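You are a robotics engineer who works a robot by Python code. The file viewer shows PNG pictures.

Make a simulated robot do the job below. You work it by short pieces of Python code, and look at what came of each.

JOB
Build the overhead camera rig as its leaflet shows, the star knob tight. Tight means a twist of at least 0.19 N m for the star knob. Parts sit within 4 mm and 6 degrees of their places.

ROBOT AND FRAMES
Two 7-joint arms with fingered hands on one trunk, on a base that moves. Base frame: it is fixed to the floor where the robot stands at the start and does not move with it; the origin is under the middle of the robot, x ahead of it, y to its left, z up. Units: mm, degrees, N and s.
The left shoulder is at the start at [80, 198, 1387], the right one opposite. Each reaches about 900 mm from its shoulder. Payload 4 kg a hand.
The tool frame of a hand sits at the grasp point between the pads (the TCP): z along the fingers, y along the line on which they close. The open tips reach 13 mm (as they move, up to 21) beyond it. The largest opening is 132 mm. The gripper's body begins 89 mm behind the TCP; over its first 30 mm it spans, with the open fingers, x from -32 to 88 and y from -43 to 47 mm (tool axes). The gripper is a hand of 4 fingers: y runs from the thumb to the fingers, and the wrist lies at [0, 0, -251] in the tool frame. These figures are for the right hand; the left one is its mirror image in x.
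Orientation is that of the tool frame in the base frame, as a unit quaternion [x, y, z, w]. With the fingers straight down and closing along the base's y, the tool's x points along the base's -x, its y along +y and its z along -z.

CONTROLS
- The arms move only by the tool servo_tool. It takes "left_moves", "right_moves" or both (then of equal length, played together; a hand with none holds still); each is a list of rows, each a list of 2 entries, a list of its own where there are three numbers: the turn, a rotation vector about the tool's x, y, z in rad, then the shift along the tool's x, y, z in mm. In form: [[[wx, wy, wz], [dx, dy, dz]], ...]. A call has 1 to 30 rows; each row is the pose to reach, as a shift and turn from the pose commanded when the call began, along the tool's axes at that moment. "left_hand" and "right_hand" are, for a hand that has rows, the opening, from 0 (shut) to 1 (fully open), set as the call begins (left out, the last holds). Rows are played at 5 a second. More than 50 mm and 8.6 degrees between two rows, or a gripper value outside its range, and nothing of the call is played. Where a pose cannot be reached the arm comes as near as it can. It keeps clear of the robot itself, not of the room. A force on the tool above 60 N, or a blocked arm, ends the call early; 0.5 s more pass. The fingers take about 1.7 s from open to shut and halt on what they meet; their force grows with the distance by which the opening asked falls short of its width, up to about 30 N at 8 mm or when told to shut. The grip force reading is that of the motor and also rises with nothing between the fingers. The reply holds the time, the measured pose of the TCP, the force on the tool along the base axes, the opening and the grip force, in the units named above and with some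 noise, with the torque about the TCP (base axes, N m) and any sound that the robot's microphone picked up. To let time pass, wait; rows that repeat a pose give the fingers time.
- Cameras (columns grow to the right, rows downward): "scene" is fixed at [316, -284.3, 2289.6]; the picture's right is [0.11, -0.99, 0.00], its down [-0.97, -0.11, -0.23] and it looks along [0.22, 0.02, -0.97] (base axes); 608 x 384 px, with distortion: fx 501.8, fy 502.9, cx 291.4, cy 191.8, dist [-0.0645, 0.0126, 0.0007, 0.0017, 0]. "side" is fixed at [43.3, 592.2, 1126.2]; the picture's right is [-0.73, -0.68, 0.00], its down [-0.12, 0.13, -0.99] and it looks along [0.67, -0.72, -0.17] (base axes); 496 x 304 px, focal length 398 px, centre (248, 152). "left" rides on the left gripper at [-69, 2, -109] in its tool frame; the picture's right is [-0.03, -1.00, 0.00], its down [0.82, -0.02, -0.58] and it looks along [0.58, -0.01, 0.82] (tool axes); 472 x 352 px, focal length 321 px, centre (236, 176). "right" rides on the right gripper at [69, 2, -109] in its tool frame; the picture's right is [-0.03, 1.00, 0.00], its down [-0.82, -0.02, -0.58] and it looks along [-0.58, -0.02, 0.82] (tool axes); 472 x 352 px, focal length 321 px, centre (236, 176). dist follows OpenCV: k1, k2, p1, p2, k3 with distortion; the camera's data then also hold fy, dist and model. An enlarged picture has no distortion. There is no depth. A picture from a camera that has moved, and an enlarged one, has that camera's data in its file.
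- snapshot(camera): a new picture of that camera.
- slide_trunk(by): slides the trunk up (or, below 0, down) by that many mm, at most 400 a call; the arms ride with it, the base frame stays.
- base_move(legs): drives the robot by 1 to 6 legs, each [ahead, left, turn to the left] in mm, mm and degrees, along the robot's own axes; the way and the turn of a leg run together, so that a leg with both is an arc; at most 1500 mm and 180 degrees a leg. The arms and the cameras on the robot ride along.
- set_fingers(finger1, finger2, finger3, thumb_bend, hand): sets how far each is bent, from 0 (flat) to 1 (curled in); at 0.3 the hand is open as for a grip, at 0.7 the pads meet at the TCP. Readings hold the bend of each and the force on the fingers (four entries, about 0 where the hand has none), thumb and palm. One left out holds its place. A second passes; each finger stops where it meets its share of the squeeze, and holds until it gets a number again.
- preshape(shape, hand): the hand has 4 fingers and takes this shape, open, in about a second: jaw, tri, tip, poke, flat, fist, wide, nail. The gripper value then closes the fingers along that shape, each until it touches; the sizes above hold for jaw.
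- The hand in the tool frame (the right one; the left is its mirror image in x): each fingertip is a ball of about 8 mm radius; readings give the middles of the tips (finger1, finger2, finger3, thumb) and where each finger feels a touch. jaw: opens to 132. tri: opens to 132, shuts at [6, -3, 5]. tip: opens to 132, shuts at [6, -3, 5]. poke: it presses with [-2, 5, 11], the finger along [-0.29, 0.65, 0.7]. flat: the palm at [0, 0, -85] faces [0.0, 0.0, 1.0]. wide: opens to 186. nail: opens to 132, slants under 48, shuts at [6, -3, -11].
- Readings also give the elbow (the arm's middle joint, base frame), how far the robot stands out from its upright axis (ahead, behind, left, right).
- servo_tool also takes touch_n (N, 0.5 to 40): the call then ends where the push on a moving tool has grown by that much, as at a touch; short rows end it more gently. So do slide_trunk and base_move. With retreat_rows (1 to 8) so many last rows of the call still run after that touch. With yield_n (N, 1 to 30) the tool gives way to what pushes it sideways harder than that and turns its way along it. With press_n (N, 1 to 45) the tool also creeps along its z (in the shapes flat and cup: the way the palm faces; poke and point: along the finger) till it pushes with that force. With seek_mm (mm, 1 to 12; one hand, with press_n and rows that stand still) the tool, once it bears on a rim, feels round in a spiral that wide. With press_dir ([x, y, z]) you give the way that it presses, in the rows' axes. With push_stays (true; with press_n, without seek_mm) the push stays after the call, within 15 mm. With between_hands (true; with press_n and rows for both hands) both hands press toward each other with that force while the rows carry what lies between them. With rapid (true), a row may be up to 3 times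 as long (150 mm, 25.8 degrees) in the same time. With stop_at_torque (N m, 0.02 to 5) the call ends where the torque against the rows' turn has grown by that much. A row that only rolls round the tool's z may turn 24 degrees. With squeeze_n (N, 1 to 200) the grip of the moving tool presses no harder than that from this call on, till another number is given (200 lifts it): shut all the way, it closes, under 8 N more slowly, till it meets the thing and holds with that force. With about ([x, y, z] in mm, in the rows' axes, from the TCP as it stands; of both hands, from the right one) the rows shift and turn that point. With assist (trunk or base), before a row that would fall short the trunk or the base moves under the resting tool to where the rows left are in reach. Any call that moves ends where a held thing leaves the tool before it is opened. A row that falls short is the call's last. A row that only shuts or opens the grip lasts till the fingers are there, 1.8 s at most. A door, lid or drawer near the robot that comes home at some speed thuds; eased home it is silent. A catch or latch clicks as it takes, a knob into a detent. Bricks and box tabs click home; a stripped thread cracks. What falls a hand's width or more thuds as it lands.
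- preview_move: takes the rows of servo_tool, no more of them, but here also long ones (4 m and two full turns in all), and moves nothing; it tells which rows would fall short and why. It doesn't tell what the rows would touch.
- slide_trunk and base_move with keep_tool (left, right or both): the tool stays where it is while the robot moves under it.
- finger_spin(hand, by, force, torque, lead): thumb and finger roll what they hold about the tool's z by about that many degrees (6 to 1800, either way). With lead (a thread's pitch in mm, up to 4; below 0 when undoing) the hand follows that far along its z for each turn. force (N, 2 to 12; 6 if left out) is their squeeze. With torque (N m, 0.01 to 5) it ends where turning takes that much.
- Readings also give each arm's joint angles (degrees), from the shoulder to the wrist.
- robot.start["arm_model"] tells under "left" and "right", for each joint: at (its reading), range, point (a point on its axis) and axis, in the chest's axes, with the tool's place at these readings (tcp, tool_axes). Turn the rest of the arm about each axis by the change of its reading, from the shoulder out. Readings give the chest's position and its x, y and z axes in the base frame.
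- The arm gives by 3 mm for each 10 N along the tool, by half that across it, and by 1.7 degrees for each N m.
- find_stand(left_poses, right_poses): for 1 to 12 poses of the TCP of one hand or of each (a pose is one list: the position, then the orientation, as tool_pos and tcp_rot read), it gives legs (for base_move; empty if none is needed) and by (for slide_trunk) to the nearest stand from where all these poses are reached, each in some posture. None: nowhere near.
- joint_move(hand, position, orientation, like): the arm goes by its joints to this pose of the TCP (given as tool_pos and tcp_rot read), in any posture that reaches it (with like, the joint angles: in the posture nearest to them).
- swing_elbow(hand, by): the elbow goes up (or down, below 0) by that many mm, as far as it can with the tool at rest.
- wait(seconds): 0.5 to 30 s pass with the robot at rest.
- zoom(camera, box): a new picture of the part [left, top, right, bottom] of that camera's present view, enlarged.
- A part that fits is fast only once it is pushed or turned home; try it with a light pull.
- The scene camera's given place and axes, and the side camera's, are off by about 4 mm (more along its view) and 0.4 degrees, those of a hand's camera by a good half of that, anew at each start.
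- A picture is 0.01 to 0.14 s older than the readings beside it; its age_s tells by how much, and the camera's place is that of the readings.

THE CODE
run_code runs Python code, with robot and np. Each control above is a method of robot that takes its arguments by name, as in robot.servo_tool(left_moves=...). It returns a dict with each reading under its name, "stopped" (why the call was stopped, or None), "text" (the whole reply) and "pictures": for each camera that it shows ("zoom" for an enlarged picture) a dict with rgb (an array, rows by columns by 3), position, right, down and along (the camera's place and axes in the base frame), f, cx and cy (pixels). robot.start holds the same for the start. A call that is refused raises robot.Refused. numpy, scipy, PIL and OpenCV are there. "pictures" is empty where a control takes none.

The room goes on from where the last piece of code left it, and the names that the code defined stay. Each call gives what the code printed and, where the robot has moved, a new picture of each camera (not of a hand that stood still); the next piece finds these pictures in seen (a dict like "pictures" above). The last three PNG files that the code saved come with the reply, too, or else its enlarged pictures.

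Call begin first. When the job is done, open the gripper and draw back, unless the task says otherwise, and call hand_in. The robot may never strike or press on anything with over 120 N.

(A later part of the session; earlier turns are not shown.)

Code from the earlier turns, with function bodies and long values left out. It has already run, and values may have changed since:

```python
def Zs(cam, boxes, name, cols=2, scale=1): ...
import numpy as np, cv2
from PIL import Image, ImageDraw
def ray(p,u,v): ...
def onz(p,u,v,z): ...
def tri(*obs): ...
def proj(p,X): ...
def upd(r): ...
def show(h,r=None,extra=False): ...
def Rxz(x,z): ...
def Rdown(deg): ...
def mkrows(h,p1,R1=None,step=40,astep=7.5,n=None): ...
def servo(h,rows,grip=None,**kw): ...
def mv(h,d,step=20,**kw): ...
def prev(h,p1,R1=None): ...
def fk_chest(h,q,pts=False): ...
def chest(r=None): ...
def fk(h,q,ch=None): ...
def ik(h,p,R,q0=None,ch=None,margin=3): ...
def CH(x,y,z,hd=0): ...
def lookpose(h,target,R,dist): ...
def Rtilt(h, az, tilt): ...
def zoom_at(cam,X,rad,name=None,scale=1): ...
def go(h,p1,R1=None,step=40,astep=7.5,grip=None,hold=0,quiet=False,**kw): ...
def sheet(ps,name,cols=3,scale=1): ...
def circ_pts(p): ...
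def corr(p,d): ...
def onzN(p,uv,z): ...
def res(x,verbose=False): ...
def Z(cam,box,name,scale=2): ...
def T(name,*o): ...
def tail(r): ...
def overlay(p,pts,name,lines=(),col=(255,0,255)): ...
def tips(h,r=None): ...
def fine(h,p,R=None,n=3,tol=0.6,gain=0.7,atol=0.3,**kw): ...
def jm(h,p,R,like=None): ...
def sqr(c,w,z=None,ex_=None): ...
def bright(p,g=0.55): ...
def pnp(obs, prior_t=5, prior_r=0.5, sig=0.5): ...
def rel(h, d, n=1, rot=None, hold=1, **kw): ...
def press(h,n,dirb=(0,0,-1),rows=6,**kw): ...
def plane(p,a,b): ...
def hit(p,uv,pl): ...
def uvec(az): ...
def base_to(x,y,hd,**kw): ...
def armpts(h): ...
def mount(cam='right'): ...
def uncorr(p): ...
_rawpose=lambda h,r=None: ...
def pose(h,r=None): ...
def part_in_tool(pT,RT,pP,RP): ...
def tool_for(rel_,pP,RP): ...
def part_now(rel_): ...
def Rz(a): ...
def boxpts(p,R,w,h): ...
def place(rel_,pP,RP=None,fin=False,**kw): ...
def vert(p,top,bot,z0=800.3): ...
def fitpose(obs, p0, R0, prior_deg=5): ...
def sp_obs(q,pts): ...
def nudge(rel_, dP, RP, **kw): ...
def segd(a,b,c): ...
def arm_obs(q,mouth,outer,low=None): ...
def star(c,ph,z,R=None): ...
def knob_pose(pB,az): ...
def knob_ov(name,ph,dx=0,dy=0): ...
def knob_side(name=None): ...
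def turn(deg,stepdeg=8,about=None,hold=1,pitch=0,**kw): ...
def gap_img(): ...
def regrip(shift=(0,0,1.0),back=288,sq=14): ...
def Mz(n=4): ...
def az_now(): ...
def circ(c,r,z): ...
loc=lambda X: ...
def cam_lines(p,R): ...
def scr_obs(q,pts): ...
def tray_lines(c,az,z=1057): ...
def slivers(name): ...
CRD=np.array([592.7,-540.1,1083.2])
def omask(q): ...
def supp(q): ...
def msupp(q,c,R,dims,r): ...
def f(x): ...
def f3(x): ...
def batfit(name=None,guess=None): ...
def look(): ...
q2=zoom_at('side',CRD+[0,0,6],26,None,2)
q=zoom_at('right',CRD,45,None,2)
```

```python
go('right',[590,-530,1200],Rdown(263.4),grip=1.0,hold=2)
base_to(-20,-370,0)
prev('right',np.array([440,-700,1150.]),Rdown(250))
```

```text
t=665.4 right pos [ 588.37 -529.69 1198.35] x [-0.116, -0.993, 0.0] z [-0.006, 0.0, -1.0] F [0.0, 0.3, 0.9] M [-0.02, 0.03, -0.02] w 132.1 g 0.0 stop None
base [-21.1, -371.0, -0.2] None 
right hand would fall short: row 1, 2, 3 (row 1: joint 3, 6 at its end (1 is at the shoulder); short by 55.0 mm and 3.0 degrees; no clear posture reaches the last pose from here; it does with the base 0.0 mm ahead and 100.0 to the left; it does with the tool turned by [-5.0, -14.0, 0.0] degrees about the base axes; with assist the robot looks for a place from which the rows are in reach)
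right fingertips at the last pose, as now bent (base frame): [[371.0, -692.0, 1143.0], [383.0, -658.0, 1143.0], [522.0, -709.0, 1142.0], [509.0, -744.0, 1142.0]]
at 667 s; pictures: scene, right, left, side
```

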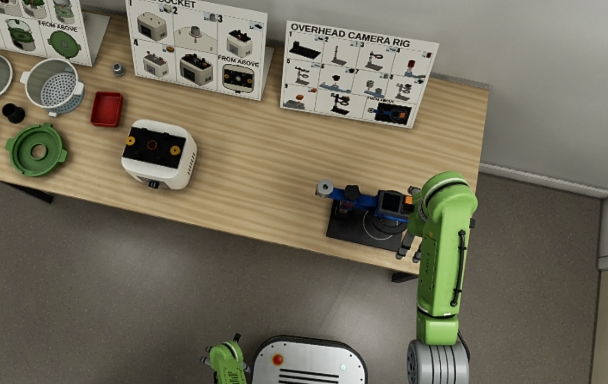

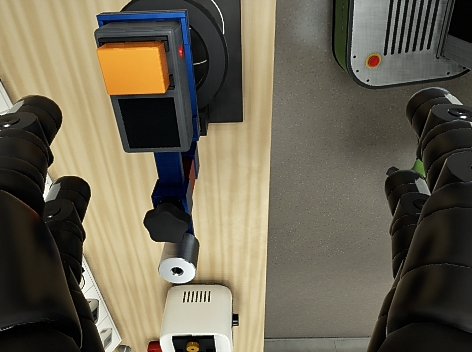

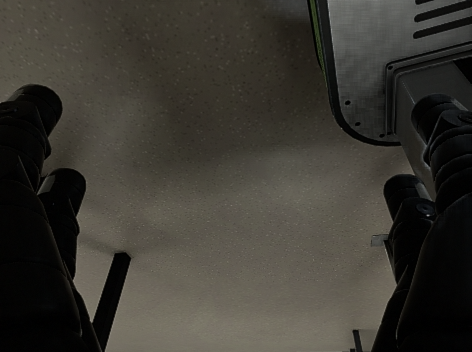

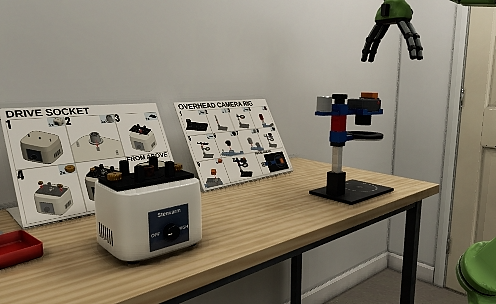

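```python
prev('right',np.array([530,-690,1200.]),Rdown(255))
go('right',[530,-690,1200],Rdown(255),step=30,hold=1)
upd(robot.wait(seconds=3))
q=zoom_at('side',np.array([600,-450,955]),175,None,2); Image.fromarray(bright(q,0.7)['rgb'].astype(np.uint8)).save('a.png')
q=zoom_at('scene',np.array([595.6,-450,1040]),125,None,2); Image.fromarray(bright(q,0.7)['rgb'].astype(np.uint8)).save('b.png')
q=Z('scene',[272,14,446,134],'c.png',2)
```

```text
every row is in reach
right fingertips at the last pose, as now bent (base frame): [[460.0, -689.0, 1193.0], [469.0, -654.0, 1193.0], [612.0, -693.0, 1191.0], [603.0, -728.0, 1191.0]]
t=668.9 right pos [ 536.23 -689.6  1198.05] x [-0.258, -0.966, 0.0] z [-0.003, 0.0, -1.0] F [0.3, -1.0, 0.8] M [0.01, -0.01, -0.02] w 132.1 g 0.1 stop None
  !! off 6.5 0.2
at 672 s; pictures: scene, right, side, a.png, b.png, c.png
```

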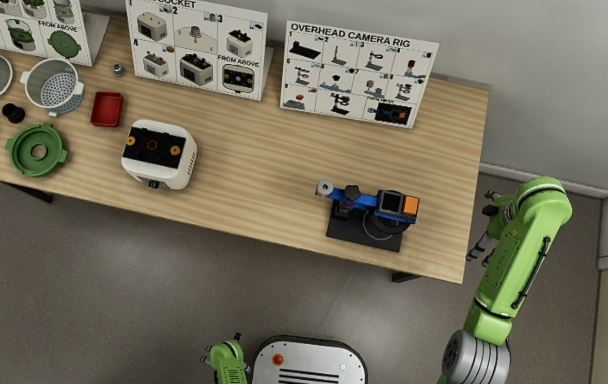

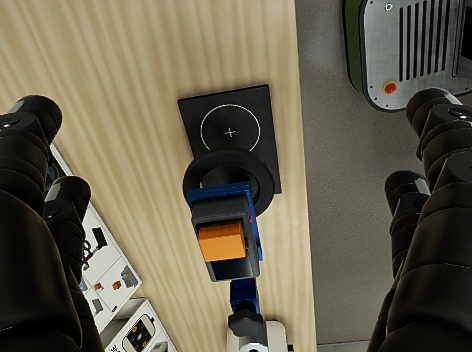

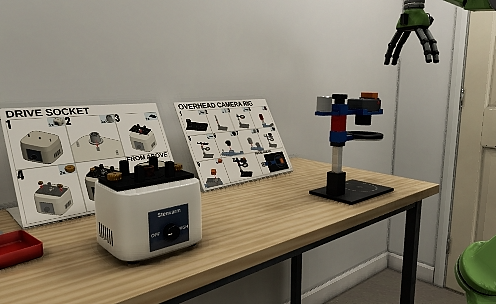

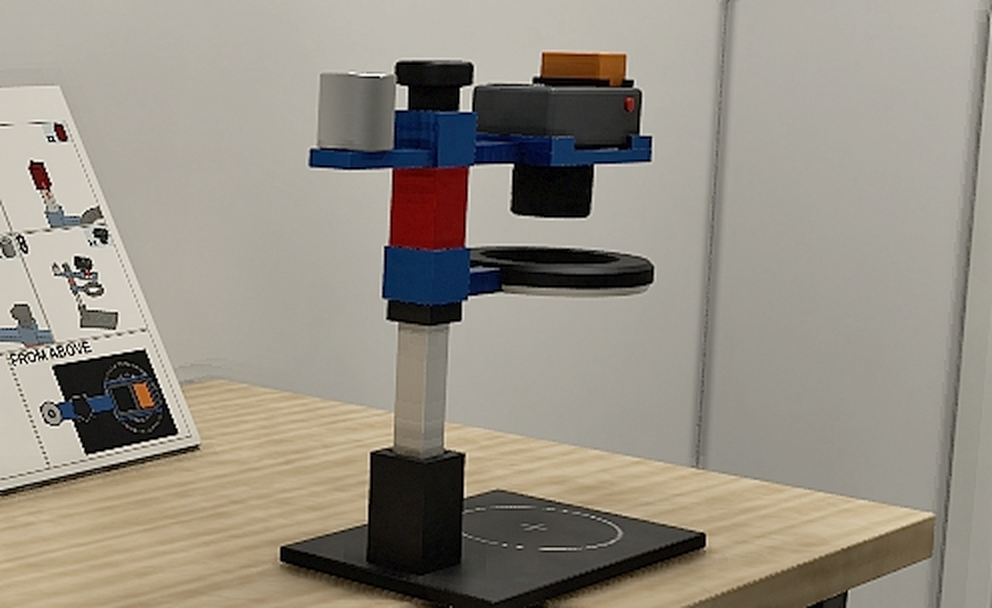

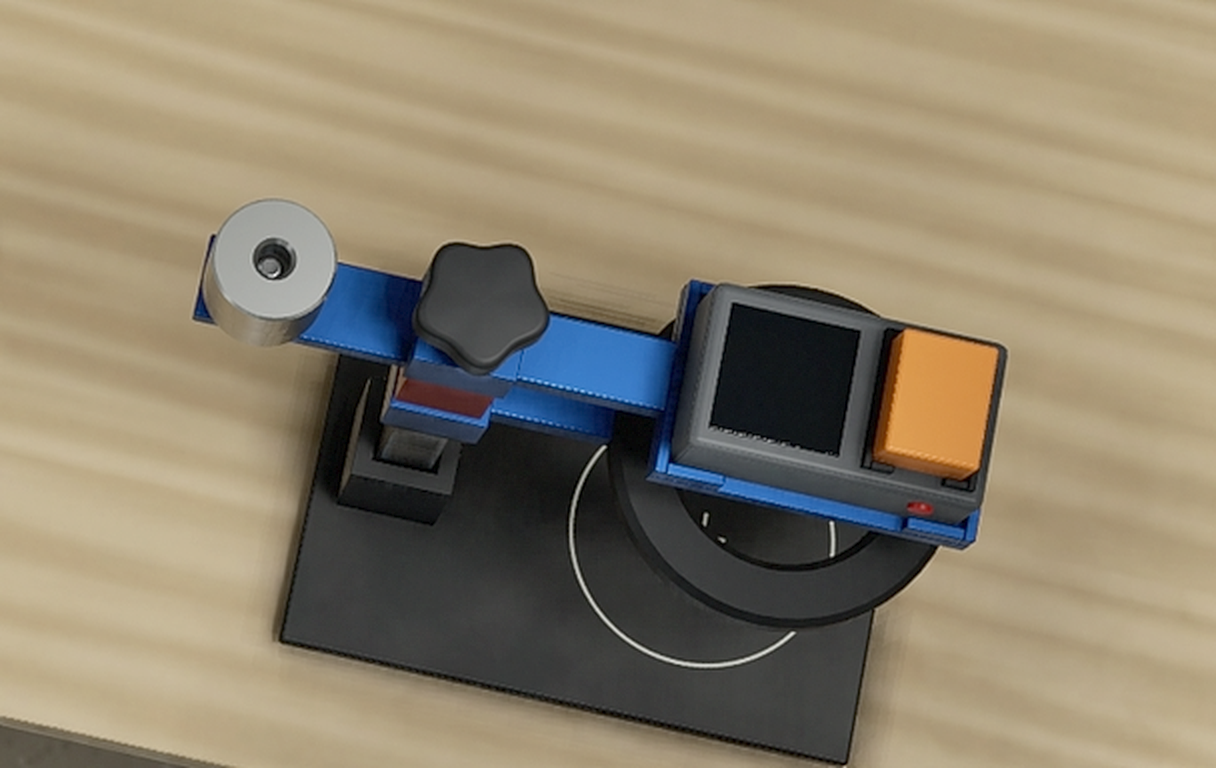

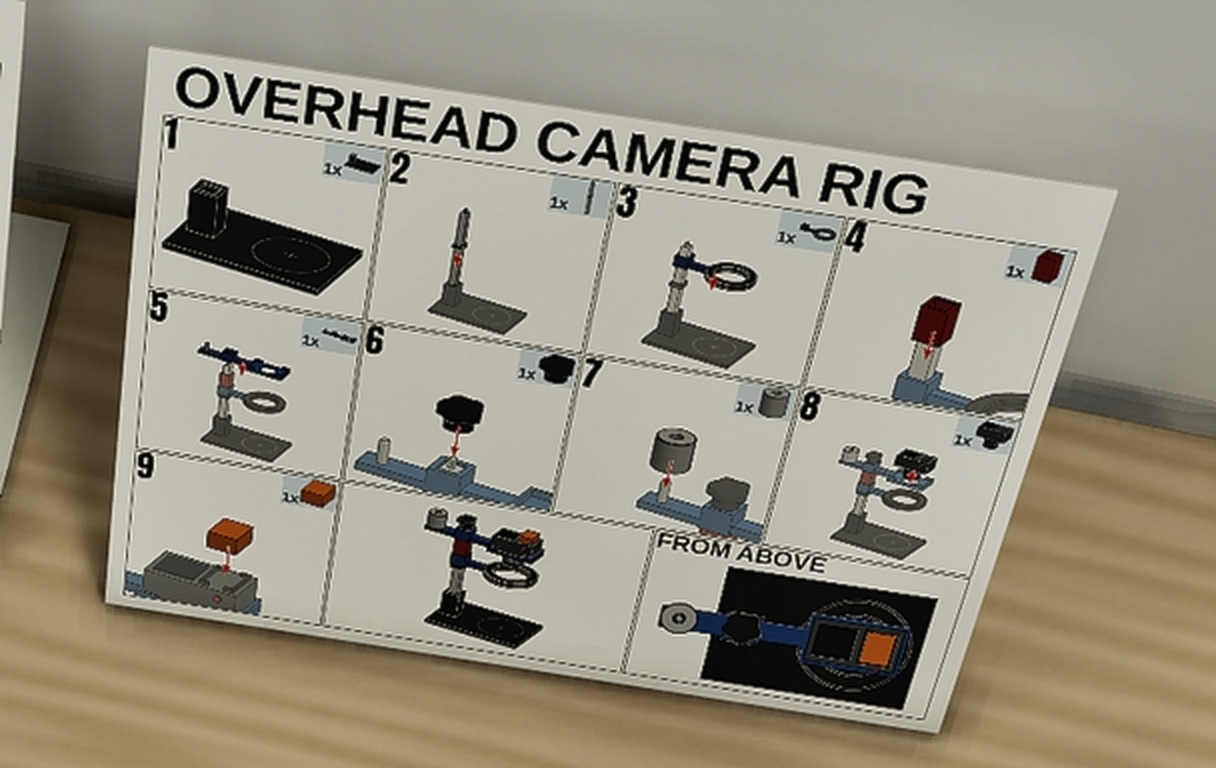

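```python
a=robot.start['pictures']['scene']['rgb']; b=robot.snapshot(camera='scene')['pictures']['scene']['rgb']
c=robot.start['pictures']['side']['rgb']; d=robot.snapshot(camera='side')['pictures']['side']['rgb']
sheet([a,b,c,d],'a.png',2)
q=Z('scene',[325,86,375,118],'b.png',2)
```

```text
at 672 s; pictures: a.png, b.png
```

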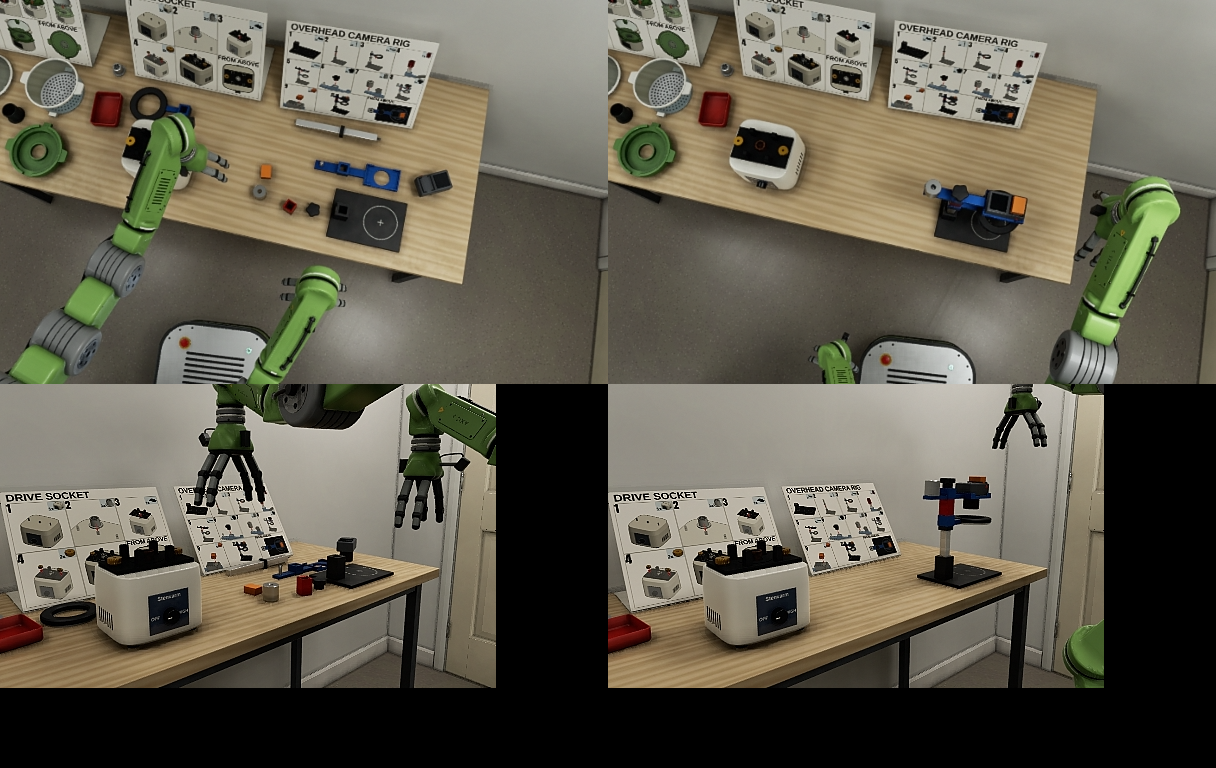

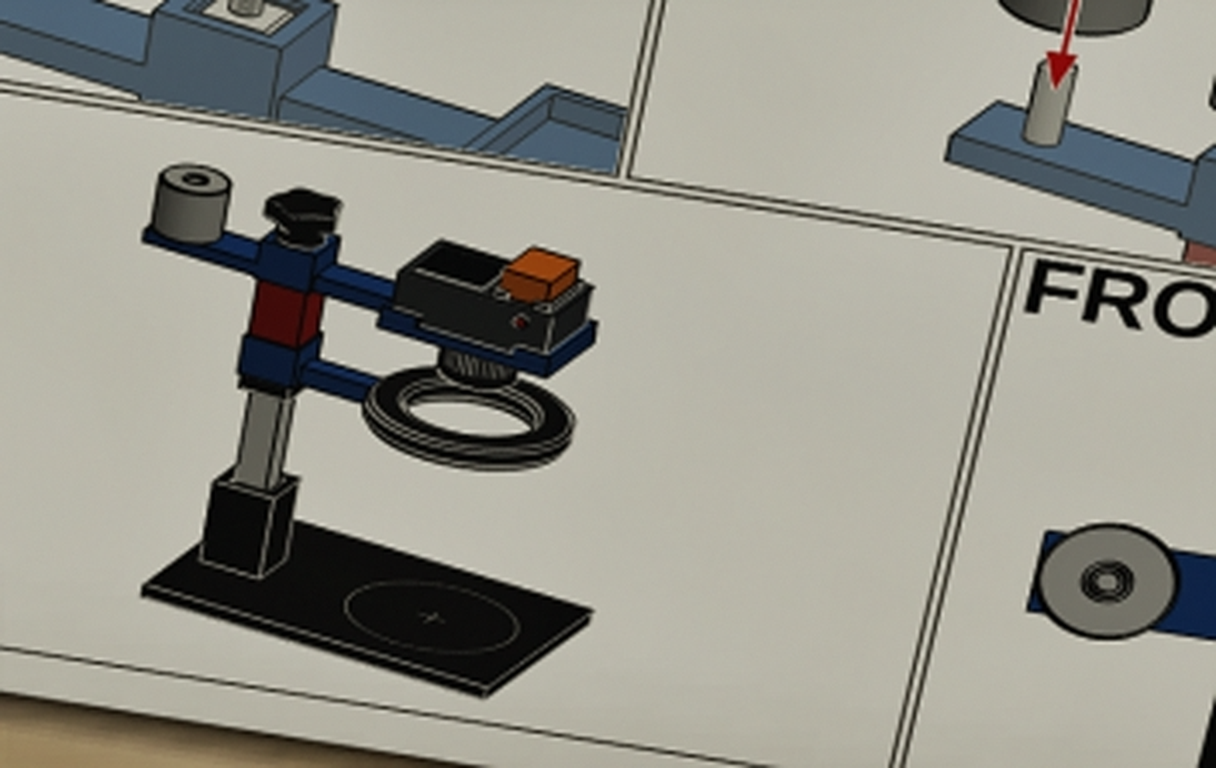

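Request:
hand_in()

```text
Handed in.
```

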